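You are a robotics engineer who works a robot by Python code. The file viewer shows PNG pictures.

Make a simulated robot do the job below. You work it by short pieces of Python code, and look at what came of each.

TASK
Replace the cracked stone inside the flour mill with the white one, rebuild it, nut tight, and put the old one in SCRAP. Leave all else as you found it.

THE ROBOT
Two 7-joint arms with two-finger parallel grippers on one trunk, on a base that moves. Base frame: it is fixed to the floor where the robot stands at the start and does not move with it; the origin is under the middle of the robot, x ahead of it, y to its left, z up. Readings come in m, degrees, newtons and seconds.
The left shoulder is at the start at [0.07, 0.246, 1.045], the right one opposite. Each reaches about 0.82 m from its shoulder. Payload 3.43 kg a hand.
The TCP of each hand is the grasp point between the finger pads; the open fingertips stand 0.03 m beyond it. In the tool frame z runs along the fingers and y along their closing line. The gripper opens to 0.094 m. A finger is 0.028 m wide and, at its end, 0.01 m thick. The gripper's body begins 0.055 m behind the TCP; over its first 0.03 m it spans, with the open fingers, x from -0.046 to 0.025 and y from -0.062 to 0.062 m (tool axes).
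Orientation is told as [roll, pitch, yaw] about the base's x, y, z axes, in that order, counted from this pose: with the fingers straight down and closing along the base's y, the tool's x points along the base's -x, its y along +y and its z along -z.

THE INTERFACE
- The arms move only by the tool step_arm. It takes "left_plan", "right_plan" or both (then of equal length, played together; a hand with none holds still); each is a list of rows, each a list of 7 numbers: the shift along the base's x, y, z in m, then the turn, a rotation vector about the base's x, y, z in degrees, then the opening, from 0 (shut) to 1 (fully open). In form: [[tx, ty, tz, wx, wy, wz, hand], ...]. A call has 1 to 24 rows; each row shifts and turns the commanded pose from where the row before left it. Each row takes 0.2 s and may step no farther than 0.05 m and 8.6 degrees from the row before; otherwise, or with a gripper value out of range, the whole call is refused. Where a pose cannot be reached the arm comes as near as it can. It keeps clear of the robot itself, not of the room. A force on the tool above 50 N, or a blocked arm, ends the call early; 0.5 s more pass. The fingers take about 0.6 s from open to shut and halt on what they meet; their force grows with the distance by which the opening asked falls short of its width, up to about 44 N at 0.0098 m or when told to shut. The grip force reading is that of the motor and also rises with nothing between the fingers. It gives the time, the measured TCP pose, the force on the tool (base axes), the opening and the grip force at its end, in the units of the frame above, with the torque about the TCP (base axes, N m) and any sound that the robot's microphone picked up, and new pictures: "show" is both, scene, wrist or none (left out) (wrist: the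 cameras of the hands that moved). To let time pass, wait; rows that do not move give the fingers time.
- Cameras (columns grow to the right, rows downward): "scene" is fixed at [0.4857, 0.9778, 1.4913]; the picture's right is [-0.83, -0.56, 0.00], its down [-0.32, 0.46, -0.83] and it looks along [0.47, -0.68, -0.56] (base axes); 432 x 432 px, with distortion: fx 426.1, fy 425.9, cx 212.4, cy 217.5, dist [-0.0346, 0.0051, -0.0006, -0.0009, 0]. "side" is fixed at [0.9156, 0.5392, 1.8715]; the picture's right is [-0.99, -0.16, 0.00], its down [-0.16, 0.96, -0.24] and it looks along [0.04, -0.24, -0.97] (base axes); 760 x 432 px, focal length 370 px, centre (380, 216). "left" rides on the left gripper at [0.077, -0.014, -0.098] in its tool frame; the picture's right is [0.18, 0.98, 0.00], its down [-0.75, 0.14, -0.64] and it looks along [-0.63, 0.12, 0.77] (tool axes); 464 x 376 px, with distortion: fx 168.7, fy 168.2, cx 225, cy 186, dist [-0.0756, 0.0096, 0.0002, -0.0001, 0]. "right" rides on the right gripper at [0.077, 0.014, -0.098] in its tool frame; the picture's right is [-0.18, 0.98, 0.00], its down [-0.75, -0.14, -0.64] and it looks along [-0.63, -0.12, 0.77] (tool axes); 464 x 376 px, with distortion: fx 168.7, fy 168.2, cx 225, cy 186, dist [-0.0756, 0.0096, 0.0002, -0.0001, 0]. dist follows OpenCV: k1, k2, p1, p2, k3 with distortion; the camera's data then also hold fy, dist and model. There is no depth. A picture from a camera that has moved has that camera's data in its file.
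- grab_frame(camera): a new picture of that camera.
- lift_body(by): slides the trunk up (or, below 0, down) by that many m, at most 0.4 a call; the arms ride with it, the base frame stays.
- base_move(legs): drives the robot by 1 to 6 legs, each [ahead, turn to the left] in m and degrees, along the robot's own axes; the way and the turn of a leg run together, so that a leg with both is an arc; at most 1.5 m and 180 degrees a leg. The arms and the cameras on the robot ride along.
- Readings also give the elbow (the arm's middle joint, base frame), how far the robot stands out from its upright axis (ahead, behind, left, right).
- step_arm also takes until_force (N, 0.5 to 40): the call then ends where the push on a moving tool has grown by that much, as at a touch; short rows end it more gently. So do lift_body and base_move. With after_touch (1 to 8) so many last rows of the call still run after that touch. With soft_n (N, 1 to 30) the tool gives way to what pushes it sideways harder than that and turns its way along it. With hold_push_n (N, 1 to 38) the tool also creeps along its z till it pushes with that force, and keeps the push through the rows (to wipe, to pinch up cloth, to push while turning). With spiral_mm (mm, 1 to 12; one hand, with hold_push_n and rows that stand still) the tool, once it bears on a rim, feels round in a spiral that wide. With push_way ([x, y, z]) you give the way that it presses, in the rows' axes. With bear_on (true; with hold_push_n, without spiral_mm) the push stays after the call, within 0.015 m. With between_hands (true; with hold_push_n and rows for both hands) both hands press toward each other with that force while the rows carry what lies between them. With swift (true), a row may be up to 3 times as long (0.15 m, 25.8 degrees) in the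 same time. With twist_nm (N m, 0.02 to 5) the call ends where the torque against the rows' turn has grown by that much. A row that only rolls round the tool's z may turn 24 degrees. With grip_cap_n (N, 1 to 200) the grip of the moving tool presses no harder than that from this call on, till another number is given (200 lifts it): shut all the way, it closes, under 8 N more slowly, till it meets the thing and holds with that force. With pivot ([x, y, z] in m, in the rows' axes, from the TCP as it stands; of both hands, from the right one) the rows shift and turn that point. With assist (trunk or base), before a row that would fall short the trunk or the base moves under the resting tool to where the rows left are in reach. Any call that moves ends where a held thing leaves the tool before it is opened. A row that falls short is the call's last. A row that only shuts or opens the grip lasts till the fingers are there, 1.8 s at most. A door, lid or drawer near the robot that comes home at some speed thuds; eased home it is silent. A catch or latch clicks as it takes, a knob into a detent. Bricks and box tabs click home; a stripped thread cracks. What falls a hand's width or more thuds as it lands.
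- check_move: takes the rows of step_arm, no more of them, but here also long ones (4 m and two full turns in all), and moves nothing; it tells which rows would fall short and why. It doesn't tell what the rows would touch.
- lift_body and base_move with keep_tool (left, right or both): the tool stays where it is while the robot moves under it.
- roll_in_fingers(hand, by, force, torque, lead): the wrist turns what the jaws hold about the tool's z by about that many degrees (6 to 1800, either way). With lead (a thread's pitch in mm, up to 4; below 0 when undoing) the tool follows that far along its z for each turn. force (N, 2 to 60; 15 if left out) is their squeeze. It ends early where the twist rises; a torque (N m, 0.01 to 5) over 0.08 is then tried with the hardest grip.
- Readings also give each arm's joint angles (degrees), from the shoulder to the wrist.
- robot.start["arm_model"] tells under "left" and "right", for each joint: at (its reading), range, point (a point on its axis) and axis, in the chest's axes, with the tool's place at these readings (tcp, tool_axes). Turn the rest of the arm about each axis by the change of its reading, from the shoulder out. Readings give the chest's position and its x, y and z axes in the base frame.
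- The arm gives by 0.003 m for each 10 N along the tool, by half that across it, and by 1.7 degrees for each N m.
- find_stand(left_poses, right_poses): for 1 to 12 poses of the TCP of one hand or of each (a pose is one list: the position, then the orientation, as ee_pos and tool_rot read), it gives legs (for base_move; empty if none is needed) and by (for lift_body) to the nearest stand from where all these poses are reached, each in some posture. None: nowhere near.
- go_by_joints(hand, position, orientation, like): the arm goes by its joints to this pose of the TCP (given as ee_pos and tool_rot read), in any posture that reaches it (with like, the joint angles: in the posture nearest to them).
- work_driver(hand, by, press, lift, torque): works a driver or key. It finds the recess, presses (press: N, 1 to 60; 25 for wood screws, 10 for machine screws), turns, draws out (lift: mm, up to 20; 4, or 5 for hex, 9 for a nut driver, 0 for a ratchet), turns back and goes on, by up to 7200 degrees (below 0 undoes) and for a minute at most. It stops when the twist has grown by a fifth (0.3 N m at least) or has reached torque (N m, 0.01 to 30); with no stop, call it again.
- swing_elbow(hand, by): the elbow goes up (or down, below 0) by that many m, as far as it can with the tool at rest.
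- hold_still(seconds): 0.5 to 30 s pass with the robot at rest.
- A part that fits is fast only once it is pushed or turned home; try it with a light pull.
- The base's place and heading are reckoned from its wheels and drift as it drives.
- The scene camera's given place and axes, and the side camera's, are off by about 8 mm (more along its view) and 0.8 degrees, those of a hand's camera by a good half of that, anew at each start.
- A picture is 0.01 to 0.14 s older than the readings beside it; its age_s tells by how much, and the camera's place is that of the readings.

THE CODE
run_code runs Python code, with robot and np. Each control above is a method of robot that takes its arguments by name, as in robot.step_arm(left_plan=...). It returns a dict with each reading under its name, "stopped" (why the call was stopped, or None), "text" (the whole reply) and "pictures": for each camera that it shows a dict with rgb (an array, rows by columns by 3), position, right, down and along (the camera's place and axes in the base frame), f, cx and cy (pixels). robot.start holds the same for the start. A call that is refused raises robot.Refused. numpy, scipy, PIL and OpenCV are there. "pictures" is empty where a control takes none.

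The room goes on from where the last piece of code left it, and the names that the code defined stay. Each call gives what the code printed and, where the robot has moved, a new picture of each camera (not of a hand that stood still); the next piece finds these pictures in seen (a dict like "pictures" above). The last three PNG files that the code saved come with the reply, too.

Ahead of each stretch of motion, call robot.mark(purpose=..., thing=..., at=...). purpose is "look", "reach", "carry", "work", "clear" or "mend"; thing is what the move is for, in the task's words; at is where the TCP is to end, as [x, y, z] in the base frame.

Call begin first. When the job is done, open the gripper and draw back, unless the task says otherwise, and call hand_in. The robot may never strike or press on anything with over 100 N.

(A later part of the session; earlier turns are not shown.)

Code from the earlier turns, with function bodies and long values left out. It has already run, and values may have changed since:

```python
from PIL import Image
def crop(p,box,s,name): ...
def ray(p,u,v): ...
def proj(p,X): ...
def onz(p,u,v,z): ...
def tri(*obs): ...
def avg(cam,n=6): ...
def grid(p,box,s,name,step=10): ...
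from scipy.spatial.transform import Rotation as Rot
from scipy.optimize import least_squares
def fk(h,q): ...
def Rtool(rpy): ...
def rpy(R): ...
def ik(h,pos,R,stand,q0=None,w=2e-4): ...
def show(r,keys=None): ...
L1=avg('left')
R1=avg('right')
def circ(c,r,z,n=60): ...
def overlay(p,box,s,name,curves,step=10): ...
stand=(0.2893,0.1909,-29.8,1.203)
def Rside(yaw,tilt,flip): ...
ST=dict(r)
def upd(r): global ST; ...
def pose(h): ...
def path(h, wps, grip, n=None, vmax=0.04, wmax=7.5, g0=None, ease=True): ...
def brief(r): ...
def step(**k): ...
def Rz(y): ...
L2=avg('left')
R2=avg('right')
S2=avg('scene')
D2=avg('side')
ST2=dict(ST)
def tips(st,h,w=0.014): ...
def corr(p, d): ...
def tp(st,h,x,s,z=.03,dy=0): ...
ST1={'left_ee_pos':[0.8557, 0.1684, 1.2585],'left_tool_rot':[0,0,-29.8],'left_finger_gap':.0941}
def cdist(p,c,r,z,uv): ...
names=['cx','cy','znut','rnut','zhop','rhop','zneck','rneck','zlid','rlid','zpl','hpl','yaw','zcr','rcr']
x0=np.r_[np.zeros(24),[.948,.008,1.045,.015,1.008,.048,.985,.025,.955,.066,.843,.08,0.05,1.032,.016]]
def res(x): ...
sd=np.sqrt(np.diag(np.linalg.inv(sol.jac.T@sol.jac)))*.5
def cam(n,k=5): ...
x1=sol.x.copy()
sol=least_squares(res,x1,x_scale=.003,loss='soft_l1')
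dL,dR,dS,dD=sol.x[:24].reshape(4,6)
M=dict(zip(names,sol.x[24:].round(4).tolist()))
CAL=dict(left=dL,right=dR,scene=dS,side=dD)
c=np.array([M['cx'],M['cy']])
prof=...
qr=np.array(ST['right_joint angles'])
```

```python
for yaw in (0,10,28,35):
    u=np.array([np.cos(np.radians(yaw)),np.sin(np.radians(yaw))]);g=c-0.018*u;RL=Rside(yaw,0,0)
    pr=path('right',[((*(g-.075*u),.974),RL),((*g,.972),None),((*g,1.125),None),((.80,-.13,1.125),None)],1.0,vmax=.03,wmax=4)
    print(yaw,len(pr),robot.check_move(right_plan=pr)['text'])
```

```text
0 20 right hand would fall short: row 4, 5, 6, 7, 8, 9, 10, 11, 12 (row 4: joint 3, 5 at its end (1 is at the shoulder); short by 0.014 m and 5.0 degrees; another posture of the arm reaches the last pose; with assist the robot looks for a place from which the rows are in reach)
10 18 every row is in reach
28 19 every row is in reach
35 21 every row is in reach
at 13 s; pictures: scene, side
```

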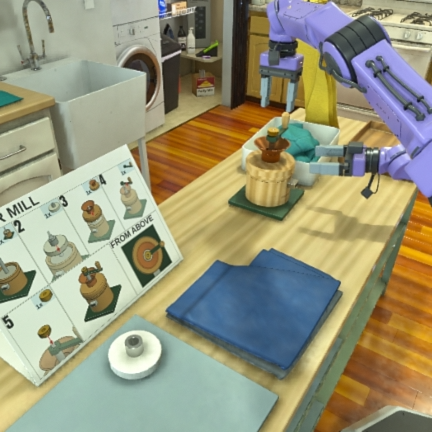

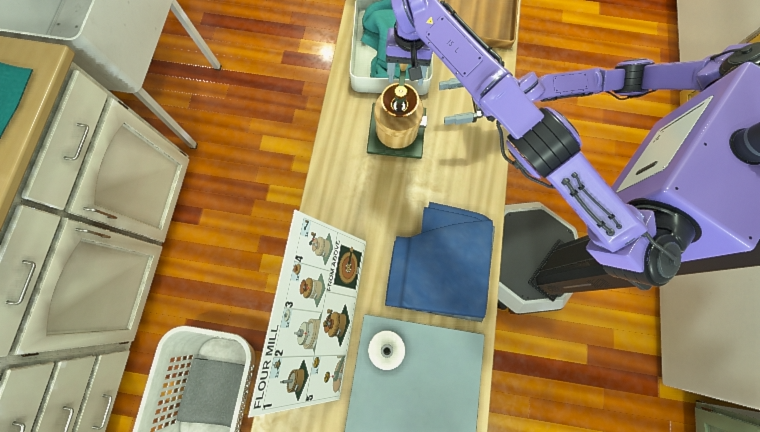

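```python
yaw=28;u=np.array([np.cos(np.radians(yaw)),np.sin(np.radians(yaw))]);g=c-0.018*u;RL=Rside(yaw,0,0)
robot.mark(purpose='reach',thing='nut and hopper lid of the flour mill',at=[*c,1.058])
pr=path('right',[((*(g-.07*u),.973),RL)],1.0,vmax=.025,wmax=3.5)
pl=path('left',[((*c,1.08),Rz(-87))],0.5,n=len(pr),g0=.62)
r=step(left_plan=pl,right_plan=pr);print(r['right_elbow'])
L3=cam('left');R3=cam('right');ST3=dict(ST)
T=tips(ST,'left')+tips(ST,'right')
overlay(L3,(130,60,310,230),6,'a.png',[circ(c,r_,z) for r_,z in prof]+T)
overlay(R3,(120,60,330,230),6,'b.png',[circ(c,r_,z) for r_,z in prof]+T)
```

```text
t 15.6 stopped None
left [0.9586, -0.0015, 1.0802] [0.2, 0.4, -87.1] F [-0.9, -0.5, -0.2] T [0.0, 0.03, -0.04] gap 0.0473 0.1 q [111.5, 1.9, 31.8, 33.4, 0.1, -99.7, -11.3]
right [0.8786, -0.0393, 0.9748] [-151.8, -89.9, -179.9] F [0.1, -0.2, 0.5] T [0.0, 0.02, 0.0] gap 0.0937 0.1 q [58.5, 19.0, 97.2, 71.8, -139.8, 15.0, 14.4]
chest [0.2882, 0.1882, 1.2029] ["left joints allow a turn about the tool's z of: [170.0, -190.0]", "right joints allow a turn about the tool's z of: [180.0, -200.0]"]
[0.4017, -0.2395, 1.0583]
at 16 s; pictures: scene, right, left, side, a.png, b.png
```

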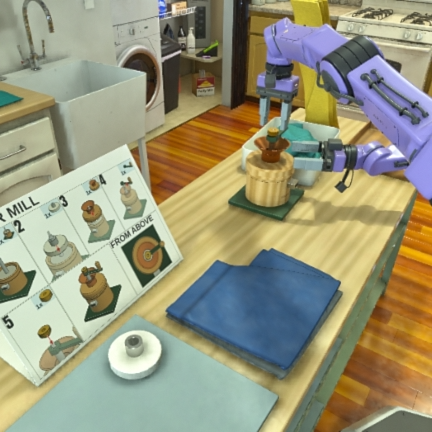

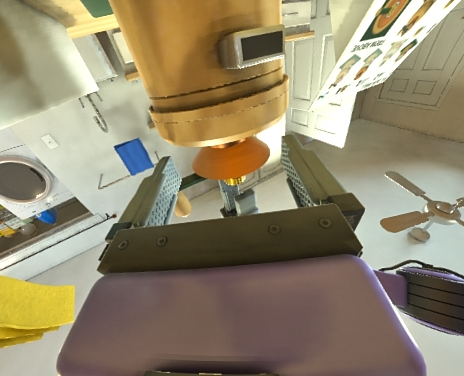

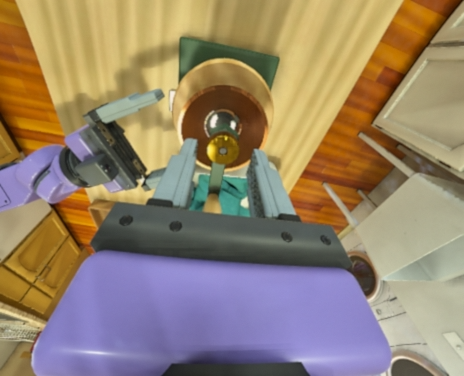

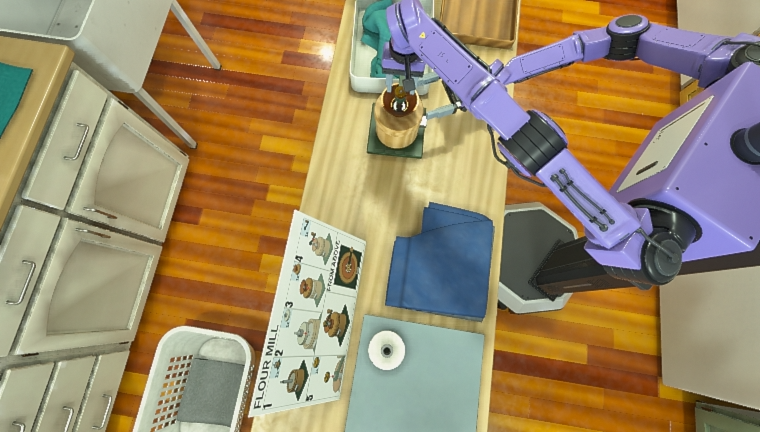

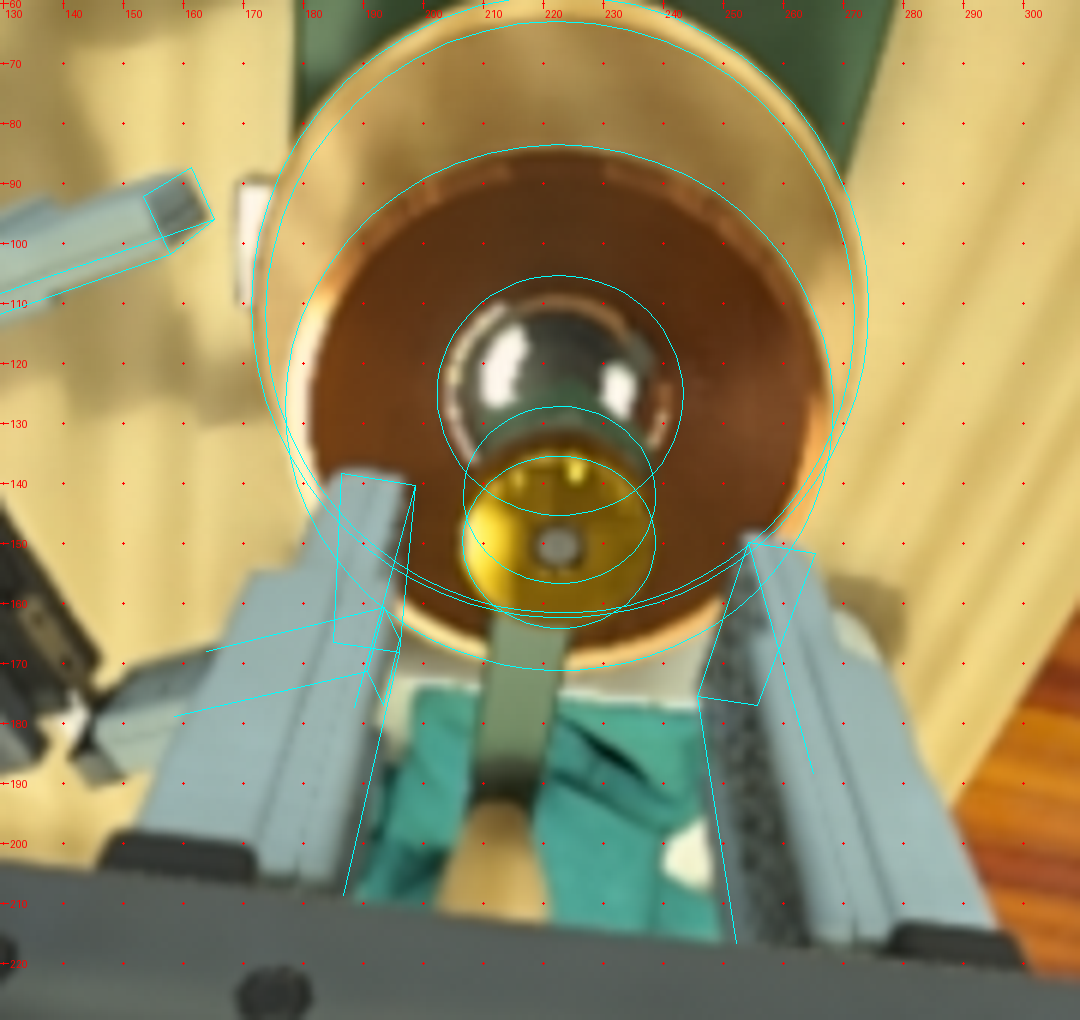

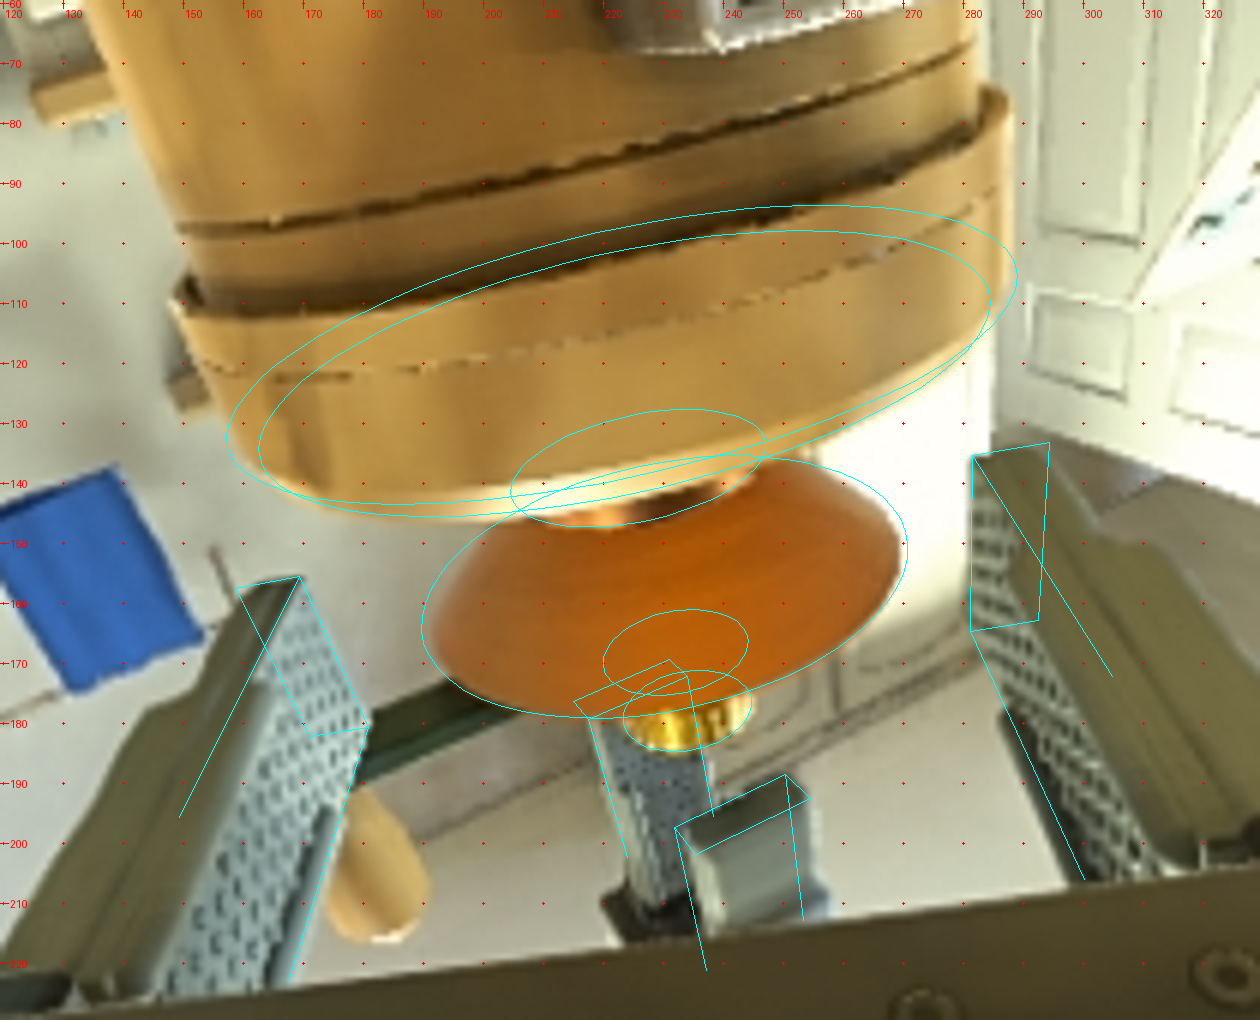

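```python
robot.mark(purpose='reach',thing='nut and hopper lid of the flour mill',at=[*c,1.058])
pr=path('right',[((*g,.9712),RL)],0.85,vmax=.018,wmax=3.5,g0=1.0)
pl=path('left',[((*c,1.058),Rz(-87))],0.45,n=len(pr),g0=.5)
r=step(left_plan=pl,right_plan=pr,until_force=8);print(r['right_elbow'])
L4=cam('left');R4=cam('right');S4=cam('scene');ST4=dict(ST)
T=tips(ST,'left')+tips(ST,'right')
overlay(L4,(130,60,310,230),6,'a.png',[circ(c,r_,z) for r_,z in prof]+T)
overlay(S4,(235,95,325,215),9,'b.png',T)
```

```text
t 19.1 stopped None
left [0.957, 0.0011, 1.0563] [-0.2, -0.1, -87.2] F [0.8, -0.3, 0.0] T [-0.02, -0.01, -0.03] gap 0.042 0.0 q [111.5, 3.1, 31.0, 37.6, -1.6, -94.6, -13.0]
right [0.9402, -0.0063, 0.97] [37.5, -89.7, -9.4] F [-0.4, 0.2, 0.1] T [0.03, -0.03, 0.03] gap 0.08 0.0 q [65.6, 2.0, 88.3, 47.9, -139.8, 22.8, 20.0]
chest [0.2883, 0.1882, 1.2029] ["left joints allow a turn about the tool's z of: [170.0, -200.0]", "right joints allow a turn about the tool's z of: [160.0, -200.0]"]
[0.4654, -0.1727, 1.0838]
at 19 s; pictures: scene, right, left, side, a.png, b.png
```

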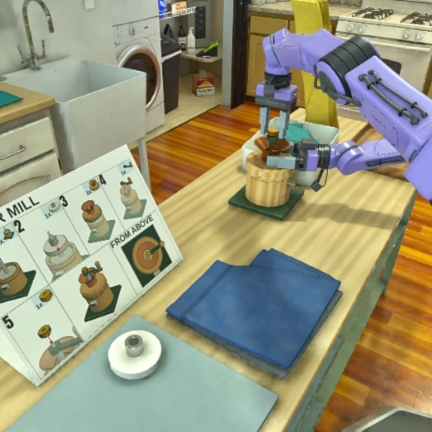

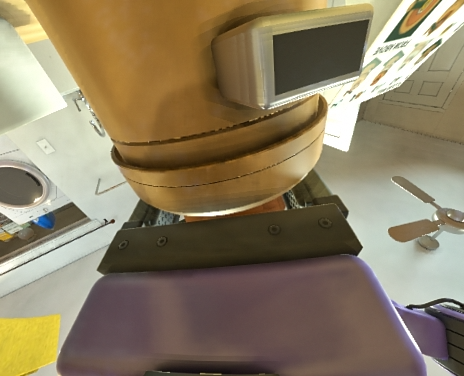

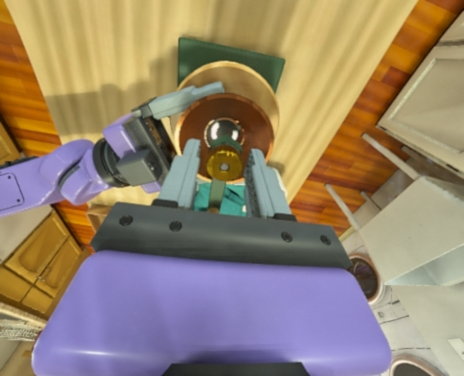

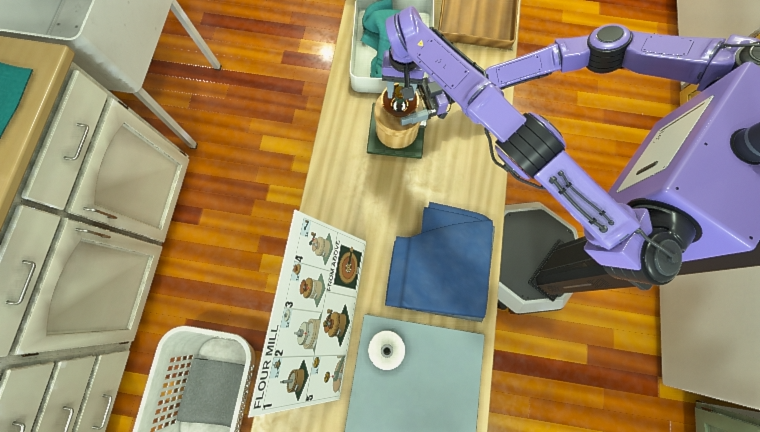

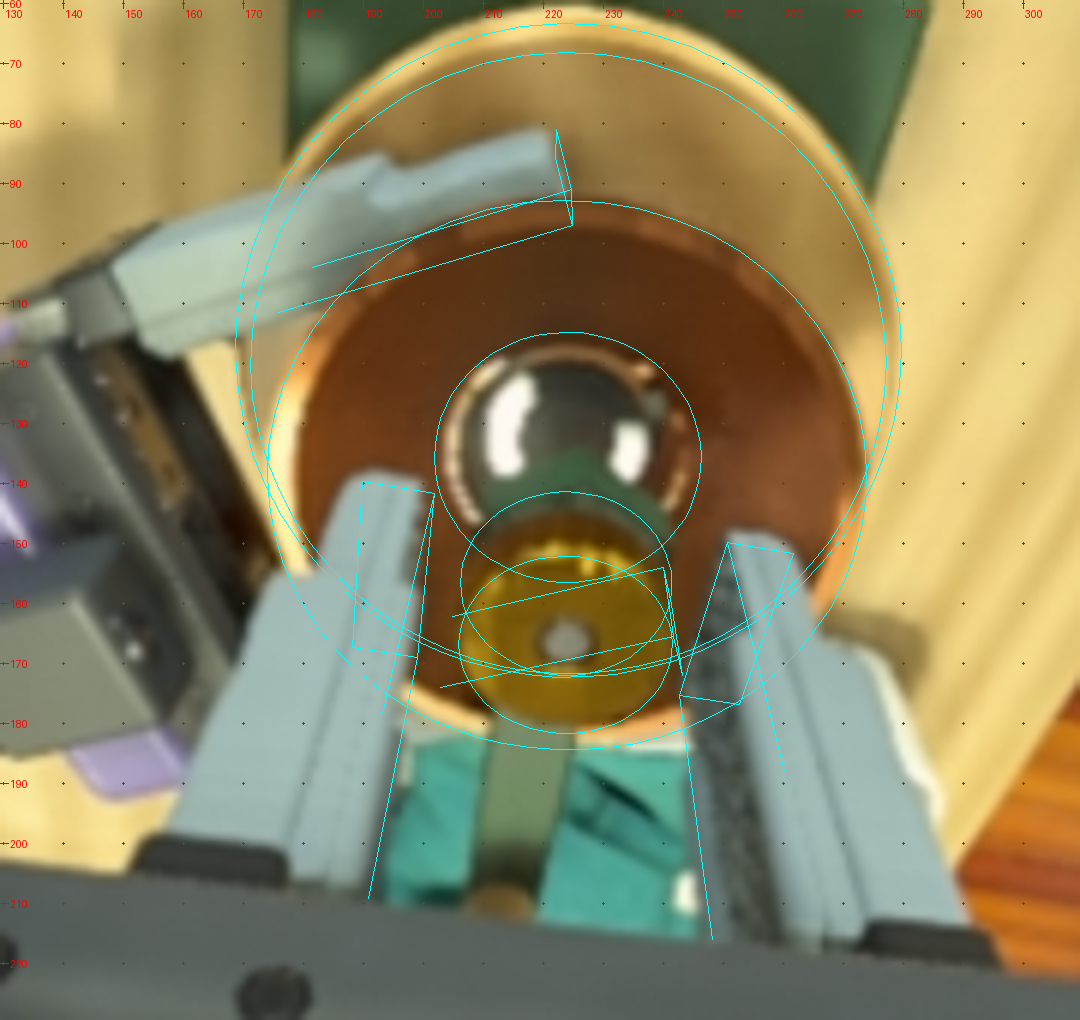

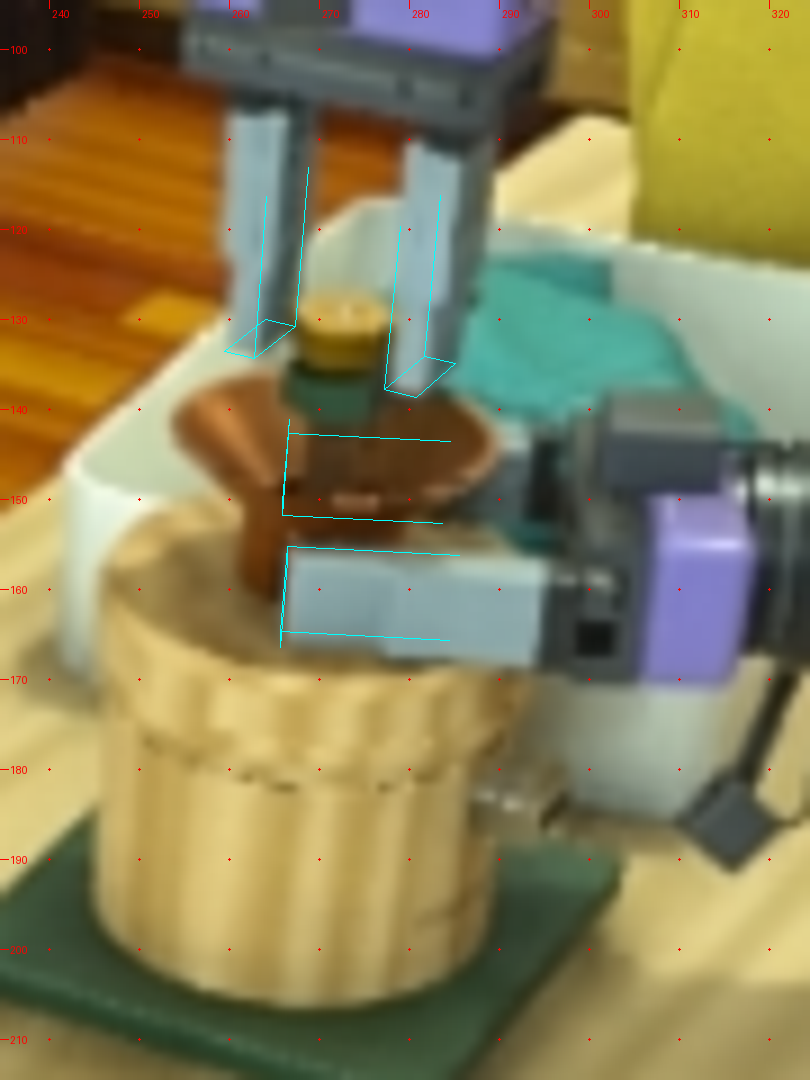

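```python
robot.mark(purpose='reach',thing='hopper lid of the flour mill',at=[*g,.971])
r=step(right_plan=[[0.0004,-0.0004,0,0,0,0,0.0]]+[[0,0,0,0,0,0,0.0]]*3,left_plan=[[0,0,0.0012,0,0,0,0.42]]+[[0,0,0,0,0,0,0.42]]*3,grip_cap_n=18)
S5=cam('scene');L5=cam('left');R5=cam('right')
grid(S5,(235,95,325,215),9,'a.png')
overlay(L5,(130,60,310,230),6,'b.png',[circ(c,r_,z) for r_,z in prof])
```

```text
t 20.9 stopped None
left [0.9565, 0.0035, 1.0581] [-0.2, -0.2, -86.7] F [0.2, 0.0, -0.5] T [0.02, -0.01, 0.02] gap 0.0397 0.0 q [112.0, 3.4, 30.8, 38.4, -1.8, -94.0, -12.8]
right [0.9416, -0.0075, 0.9703] [22.0, -89.3, 5.7] F [-1.9, 0.5, 0.5] T [-0.02, 0.16, -0.1] gap 0.0607 14.8 q [65.7, 2.1, 88.2, 48.1, -139.5, 22.2, 20.2]
chest [0.2884, 0.1882, 1.2029] ["left joints allow a turn about the tool's z of: [170.0, -200.0]", "right joints allow a turn about the tool's z of: [160.0, -200.0]"]
at 21 s; pictures: scene, right, side, a.png, b.png
```

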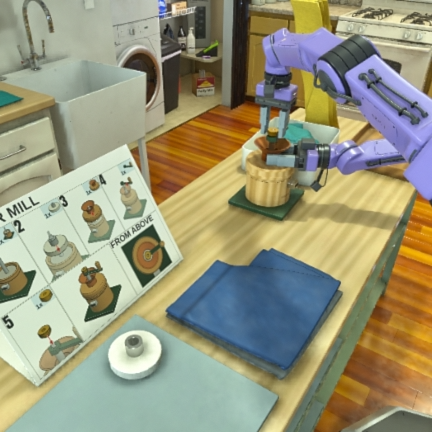

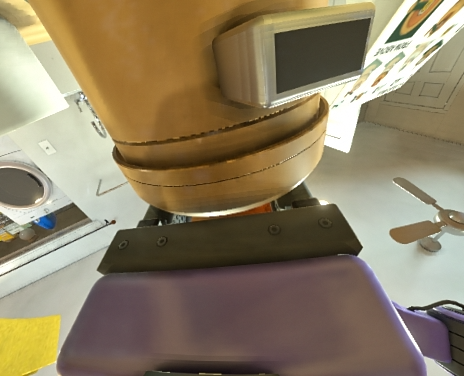

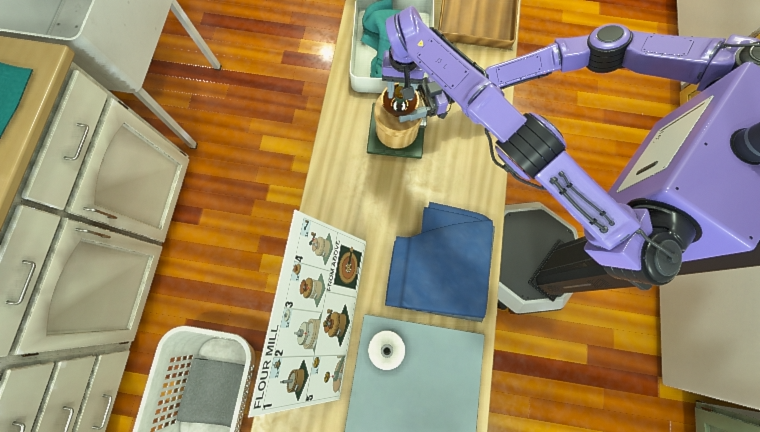

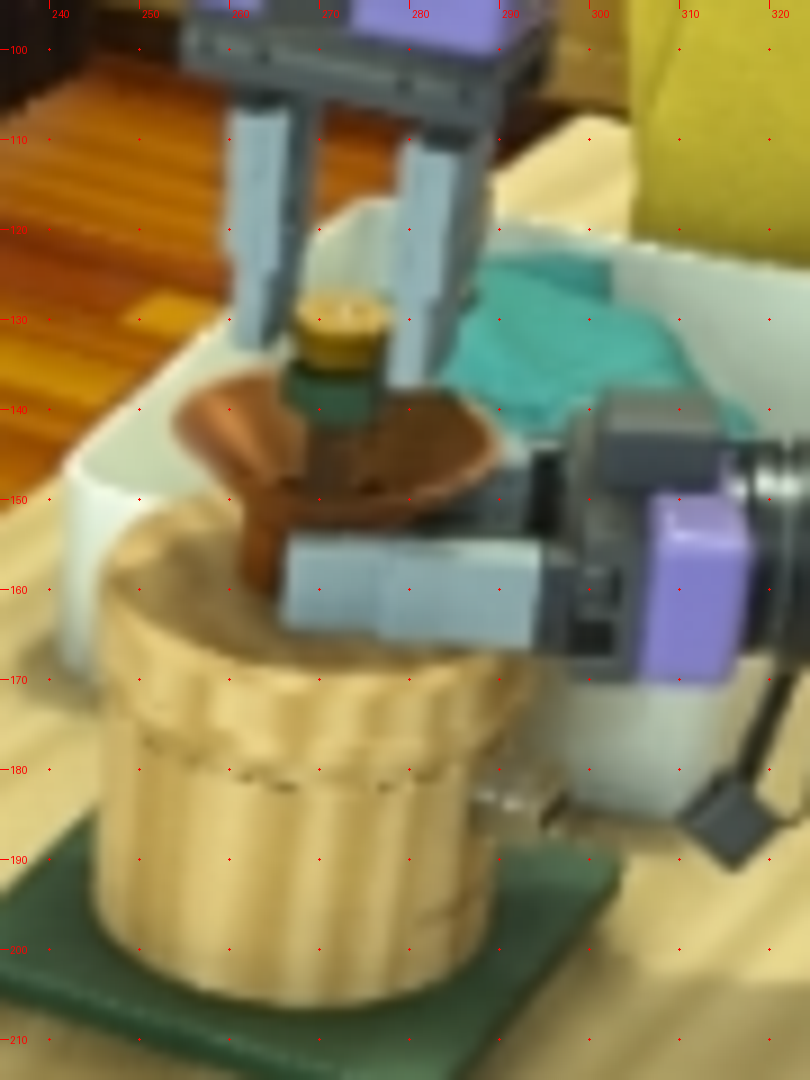

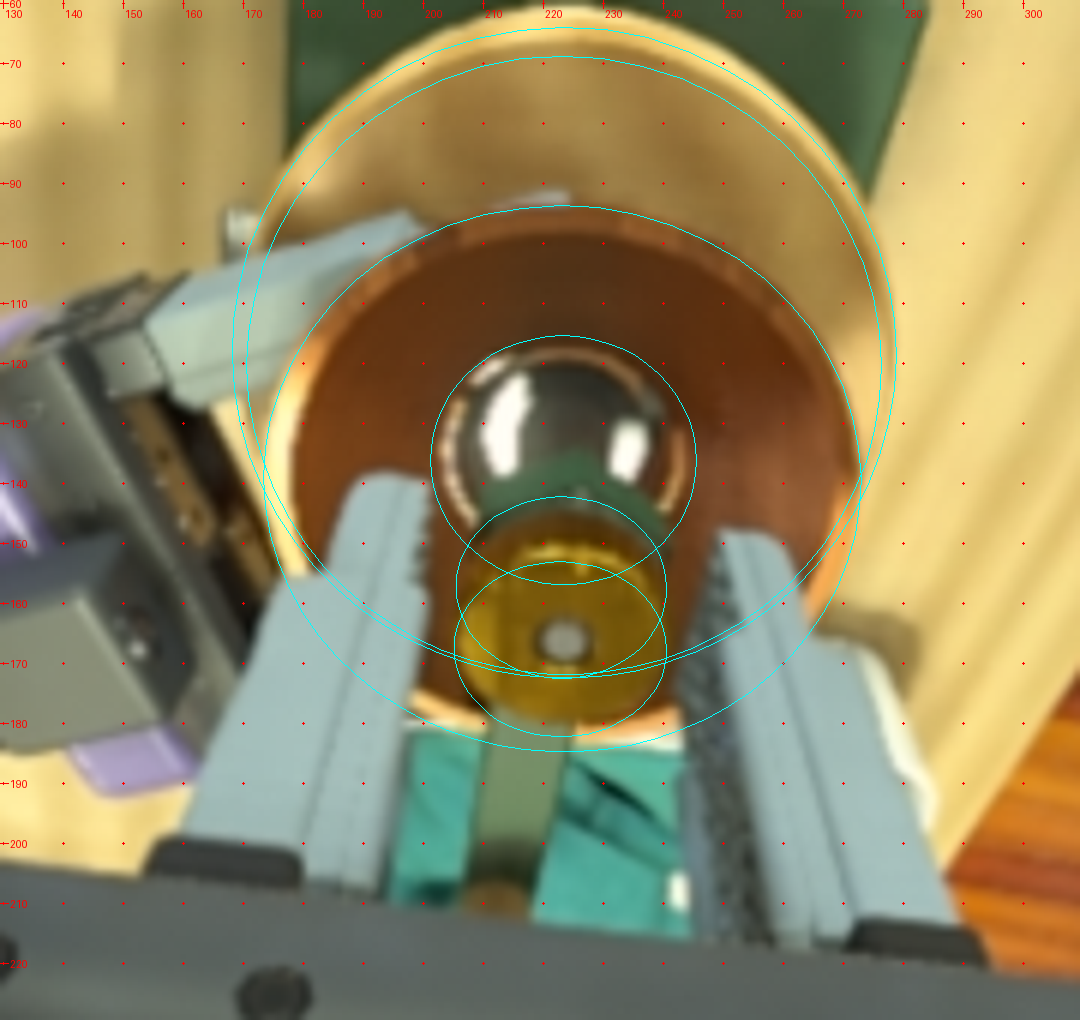

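```python
robot.mark(purpose='work',thing='nut',at=[*c,1.058])
r=upd(robot.roll_in_fingers(hand='left',by=-180,force=25,torque=1.0,lead=-1.5));brief(r)
S6=cam('scene');L6=cam('left');R6=cam('right')
grid(S6,(215,95,325,225),8,'a.png')
grid(L6,(130,30,310,230),6,'b.png')
```

```text
t 30.9 stopped None
left [0.9567, 0.0008, 1.0594] [0.0, 0.5, 93.3] F [-0.7, 0.1, -0.1] T [0.01, 0.02, -0.01] gap 0.0454 0.0 q [114.1, -7.2, 1.6, 36.7, 29.1, -91.9, 157.1]
right [0.9416, -0.0078, 0.9705] [17.5, -89.1, 10.1] F [-0.6, 0.5, 0.4] T [-0.15, 0.1, 0.01] gap 0.0599 15.3 q [65.7, 2.2, 88.5, 48.4, -139.1, 21.5, 20.0]
chest [0.2882, 0.1884, 1.2029] ['fingers rolled: -180.0', 'strokes: 2']
at 31 s; pictures: scene, right, left, side, a.png, b.png
```

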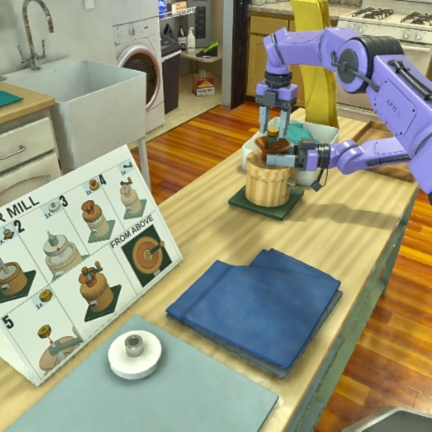

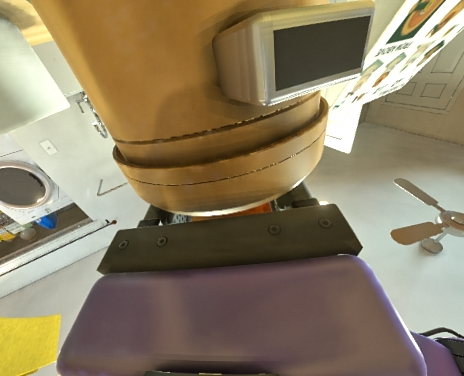

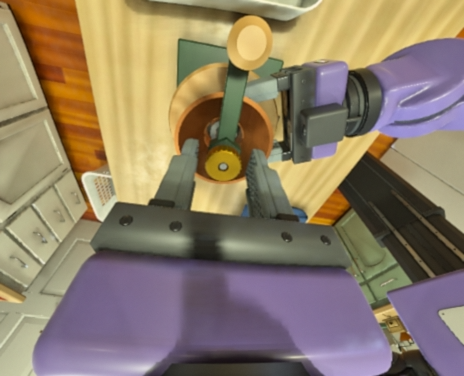

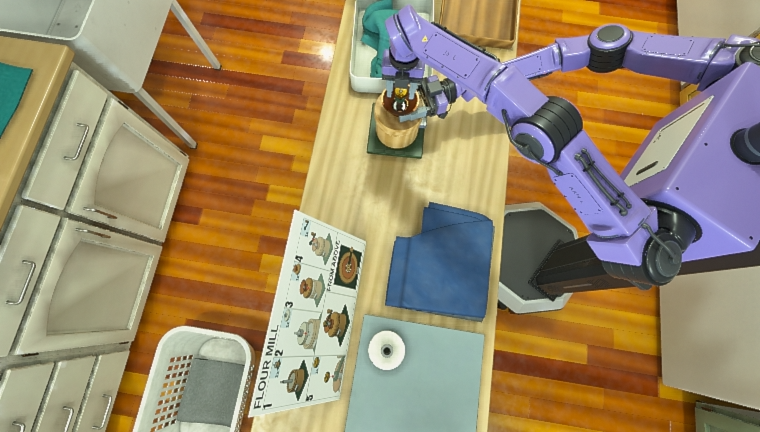

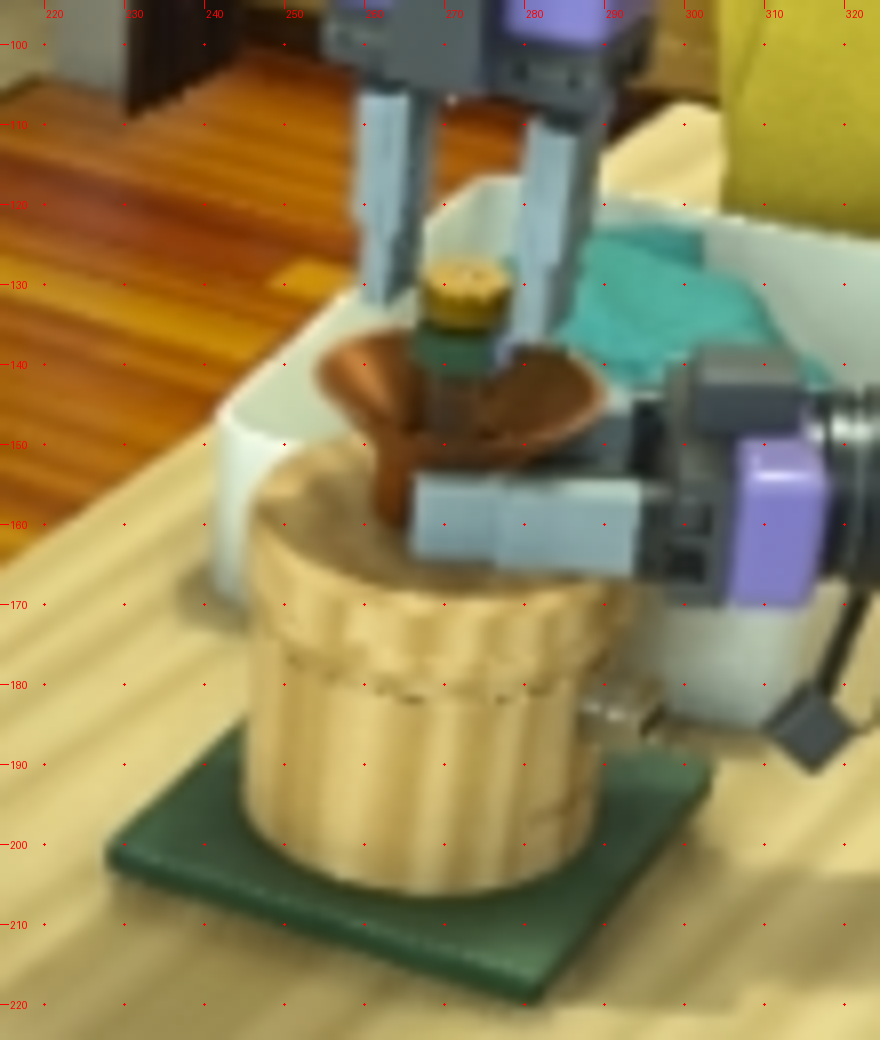

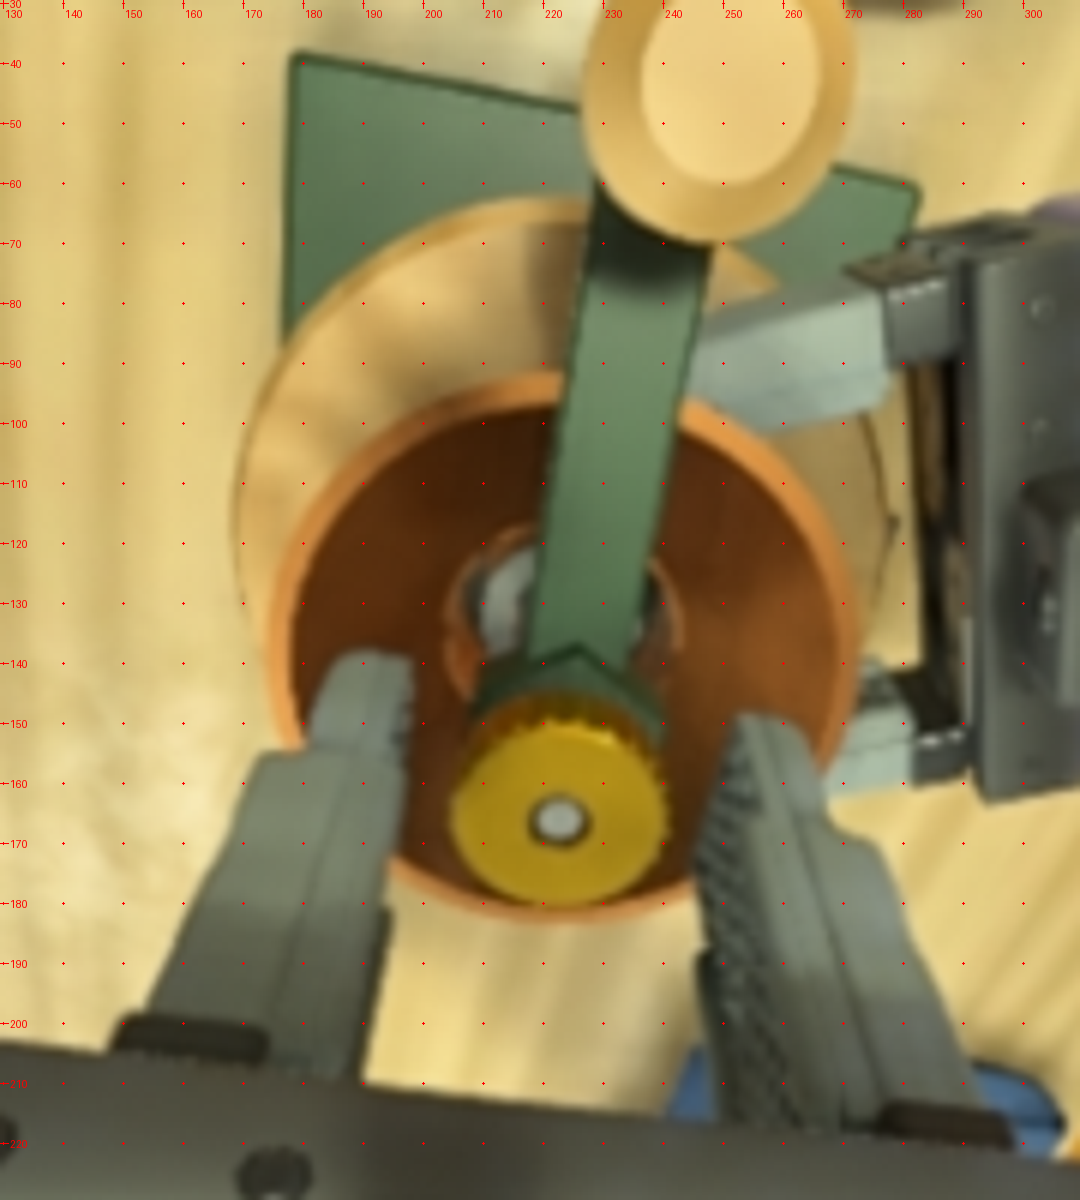

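```python
r=upd(robot.roll_in_fingers(hand='left',by=-1440,force=15,torque=1.0,lead=-1.5));brief(r)
S7=cam('scene');L7=cam('left')
grid(S7,(235,85,315,175),11,'a.png')
grid(L7,(130,30,310,230),6,'b.png')
```

```text
t 103.2 stopped None
left [0.9568, 0.0022, 1.0617] [-0.6, 0.5, 93.2] F [-0.3, -0.6, -0.2] T [-0.03, -0.02, 0.0] gap 0.0456 0.0 q [115.1, -9.9, -5.7, 38.1, 36.5, -91.1, 154.3]
right [0.9416, -0.0073, 0.97] [-0.1, -87.9, 27.5] F [-4.9, -1.5, 2.4] T [-0.21, 0.34, 0.37] gap 0.0595 17.1 q [66.0, 2.5, 88.3, 49.2, -138.5, 19.6, 20.4]
chest [0.288, 0.1884, 1.2029] ['fingers rolled: -900.0', 'strokes: 6']
at 103 s; pictures: scene, right, side, a.png, b.png
```

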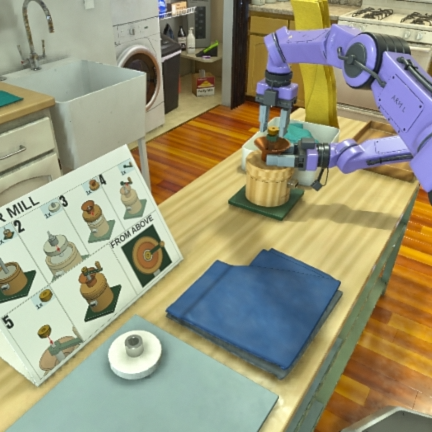

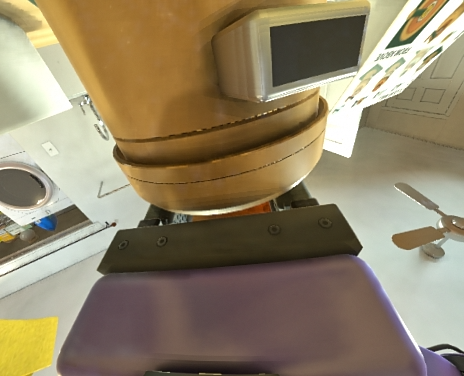

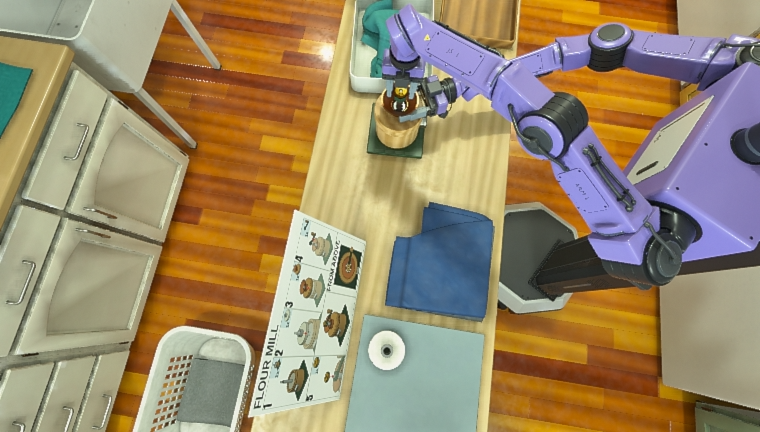

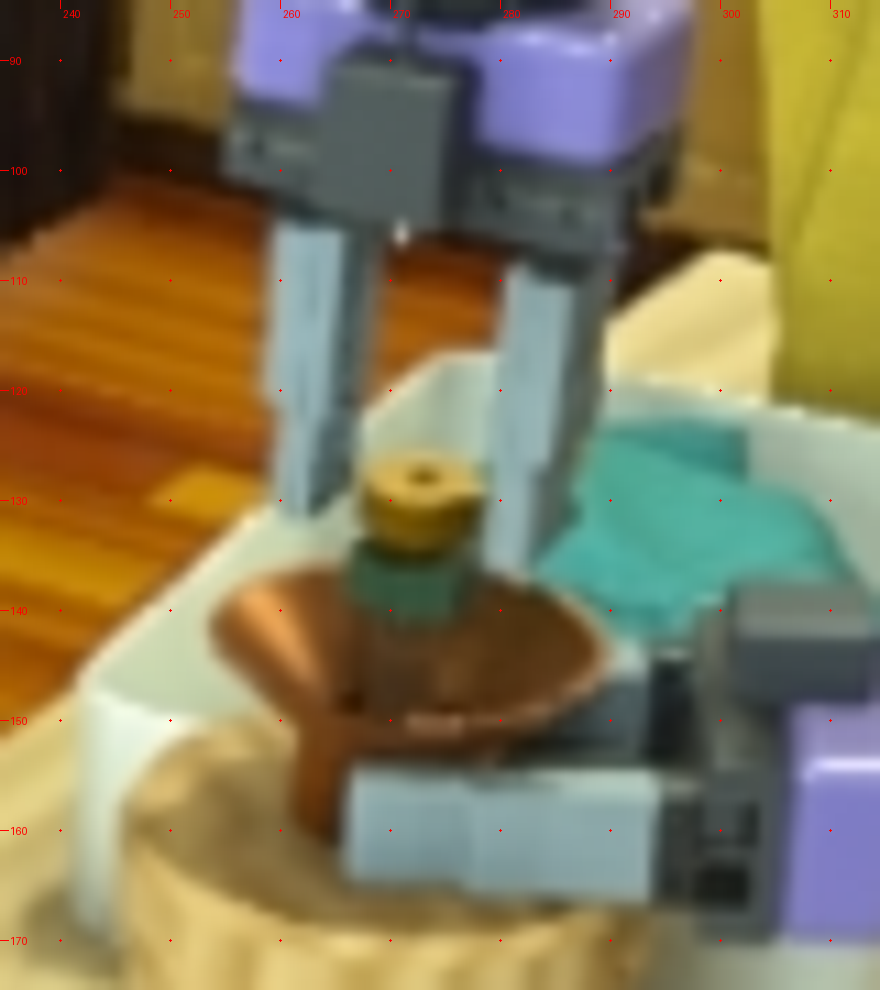

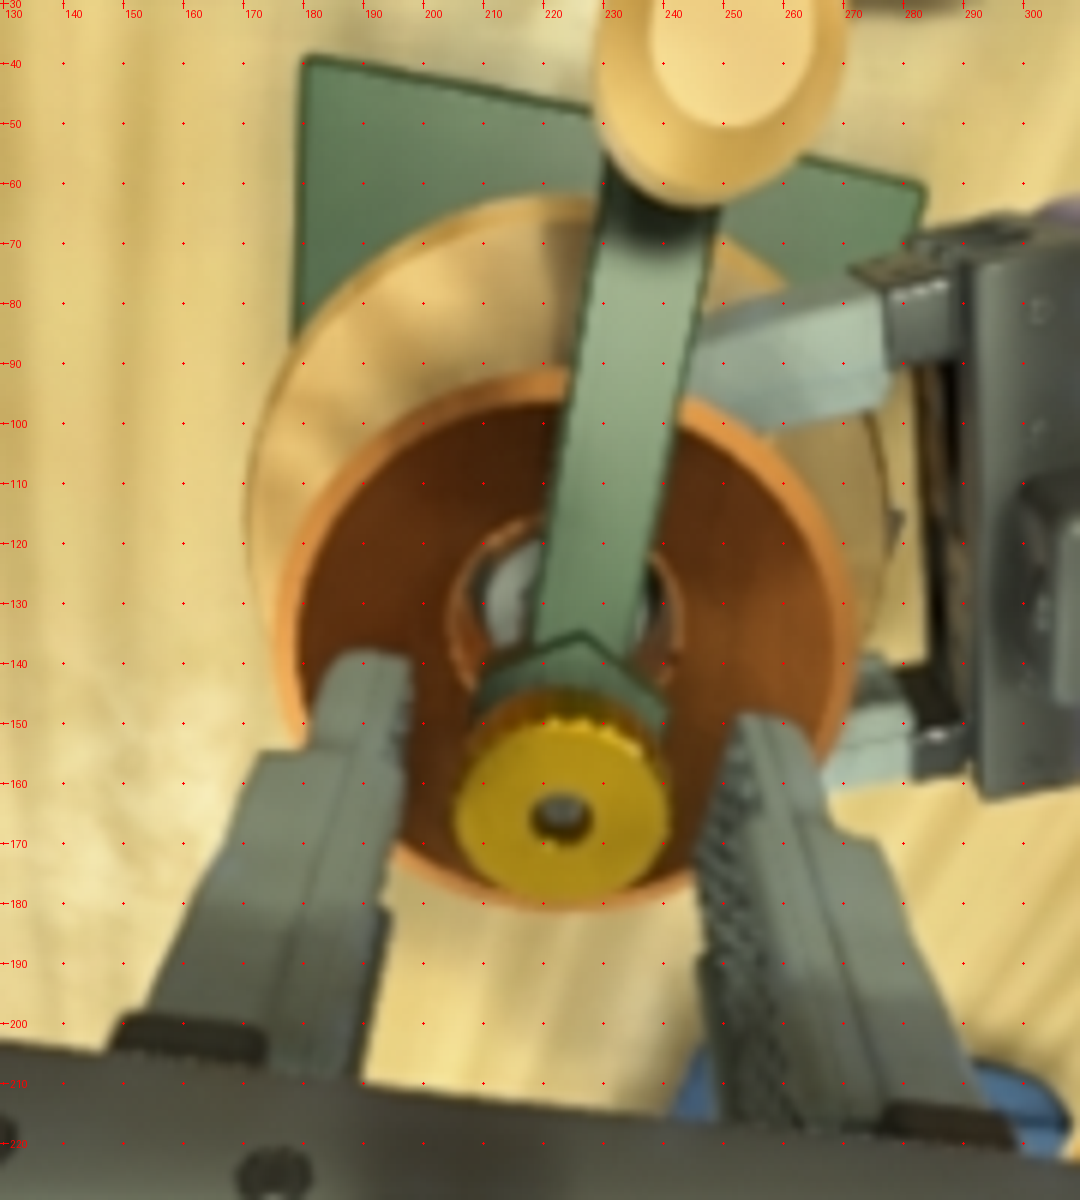

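```python
print(r['text'])
R7=cam('right')
a=np.hstack([R4['rgb'][0:260,90:390],R7['rgb'][0:260,90:390]]);Image.fromarray(a).resize((1500,650),Image.BICUBIC).save('a.png')
for p in (R4,R5,R6,R7): print(p['position'].round(4),p['along'].round(4),p['right'].round(4))
print(Rot.from_matrix(pose('right')[1]@RL.T).as_rotvec(degrees=True))
```

```text
t: 103.2
left_ee_pos: [0.9568, 0.0022, 1.0617]
left_tool_rot: [-0.6, 0.5, 93.2]
left_wrist_force: [-0.3, -0.6, -0.2]
left_mean force: [0.04, 0.07, 0.23]
left_ft_torque: [-0.03, -0.02, 0.0]
left_finger_gap: 0.0456
left_grasp_force: 0.0
left_joint angles: [115.1, -9.9, -5.7, 38.1, 36.5, -91.1, 154.3]
left_elbow: [0.6841, 0.1923, 1.3005]
right_ee_pos: [0.9416, -0.0073, 0.97]
right_tool_rot: [-0.1, -87.9, 27.5]
right_wrist_force: [-4.9, -1.5, 2.4]
right_mean force: [-1.48, 0.88, 1.18]
right_ft_torque: [-0.21, 0.34, 0.37]
right_finger_gap: 0.0595
right_grasp_force: 17.1
right_joint angles: [66.0, 2.5, 88.3, 49.2, -138.5, 19.6, 20.4]
right_elbow: [0.4652, -0.1744, 1.0855]
trunk travel left (down, up): [-0.784, 0.056]
robot x, y, heading: [0.2893, 0.1909, -29.8]
stands out: [0.753, 0.272, 0.309, 0.309]
chest position: [0.288, 0.1884, 1.2029]
chest axes: [[0.8682, -0.4963, 0.0001], [0.4963, 0.8682, 0.0], [-0.0001, 0.0001, 1.0]]
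fingers rolled: -900.0
strokes: 6
[ 0.8492 -0.0411  0.8953] [0.7351 0.2482 0.6309] [-0.461   0.8653  0.1967]
[ 0.8491 -0.0405  0.8977] [0.7411 0.2476 0.6239] [-0.4564  0.8675  0.1979]
[ 0.8495 -0.0403  0.8974] [0.7444 0.2456 0.621 ] [-0.4522  0.8696  0.1982]
[ 0.8478 -0.0396  0.8988] [0.7551 0.2514 0.6057] [-0.4456  0.8743  0.1927]
[-0.97941642  1.85762854 -0.59993283]
at 103 s; pictures: a.png
```

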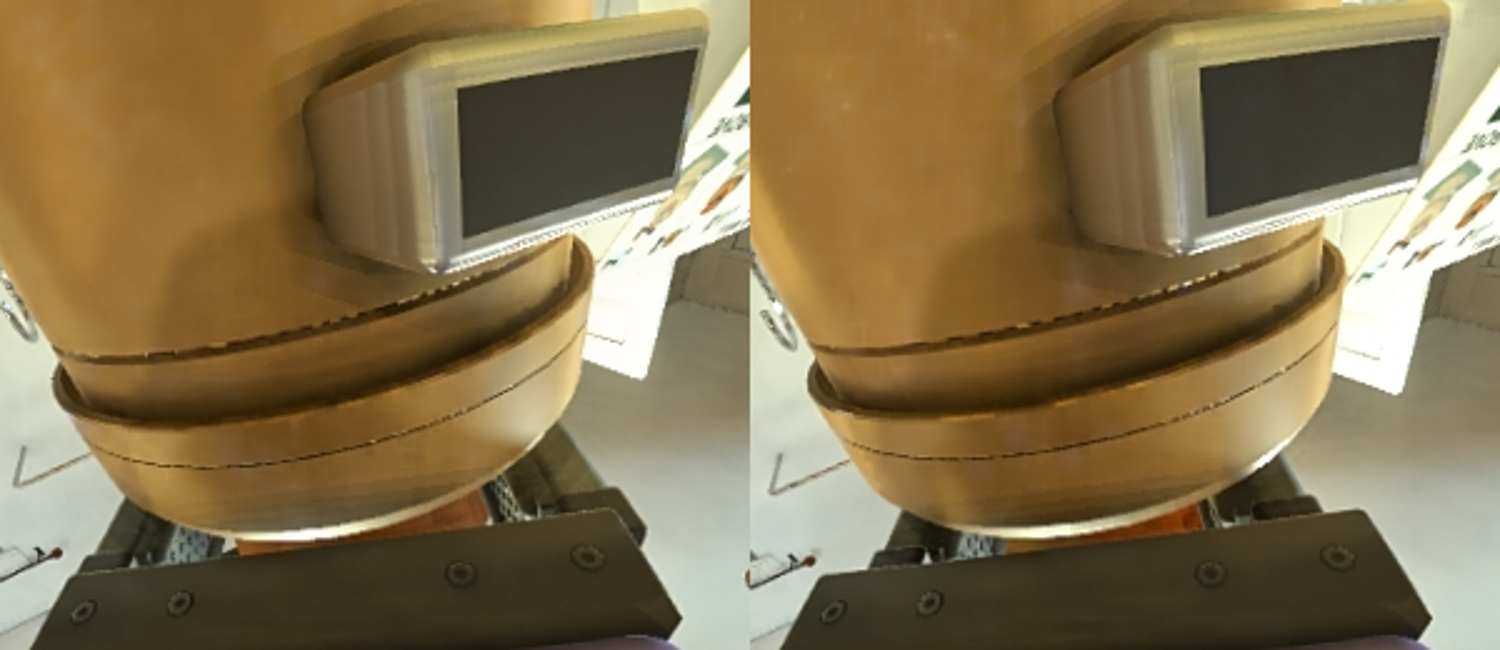

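```python
r=upd(robot.roll_in_fingers(hand='left',by=-1800,force=15,lead=-1.5));brief(r)
S8=cam('scene');L8=cam('left')
grid(S8,(235,85,315,175),11,'a.png')
grid(L8,(130,30,310,230),6,'b.png')
```

```text
t 172.4 stopped None
left [0.9564, 0.0004, 1.065] [-0.5, -0.3, 29.0] F [-0.5, -0.1, 0.2] T [0.05, -0.01, 0.01] gap 0.0455 0.1 q [115.4, -7.2, 1.7, 37.9, 28.7, -91.6, 93.0]
right [0.9415, -0.0074, 0.97] [-0.2, -87.9, 27.6] F [-2.6, 0.9, 1.8] T [-0.38, 0.56, -0.3] gap 0.0595 16.7 q [66.1, 2.5, 88.3, 49.2, -138.5, 19.6, 20.5]
chest [0.288, 0.1883, 1.2029] ['fingers rolled: -654.0', 'strokes: 6']
at 172 s; pictures: scene, left, side, a.png, b.png
```

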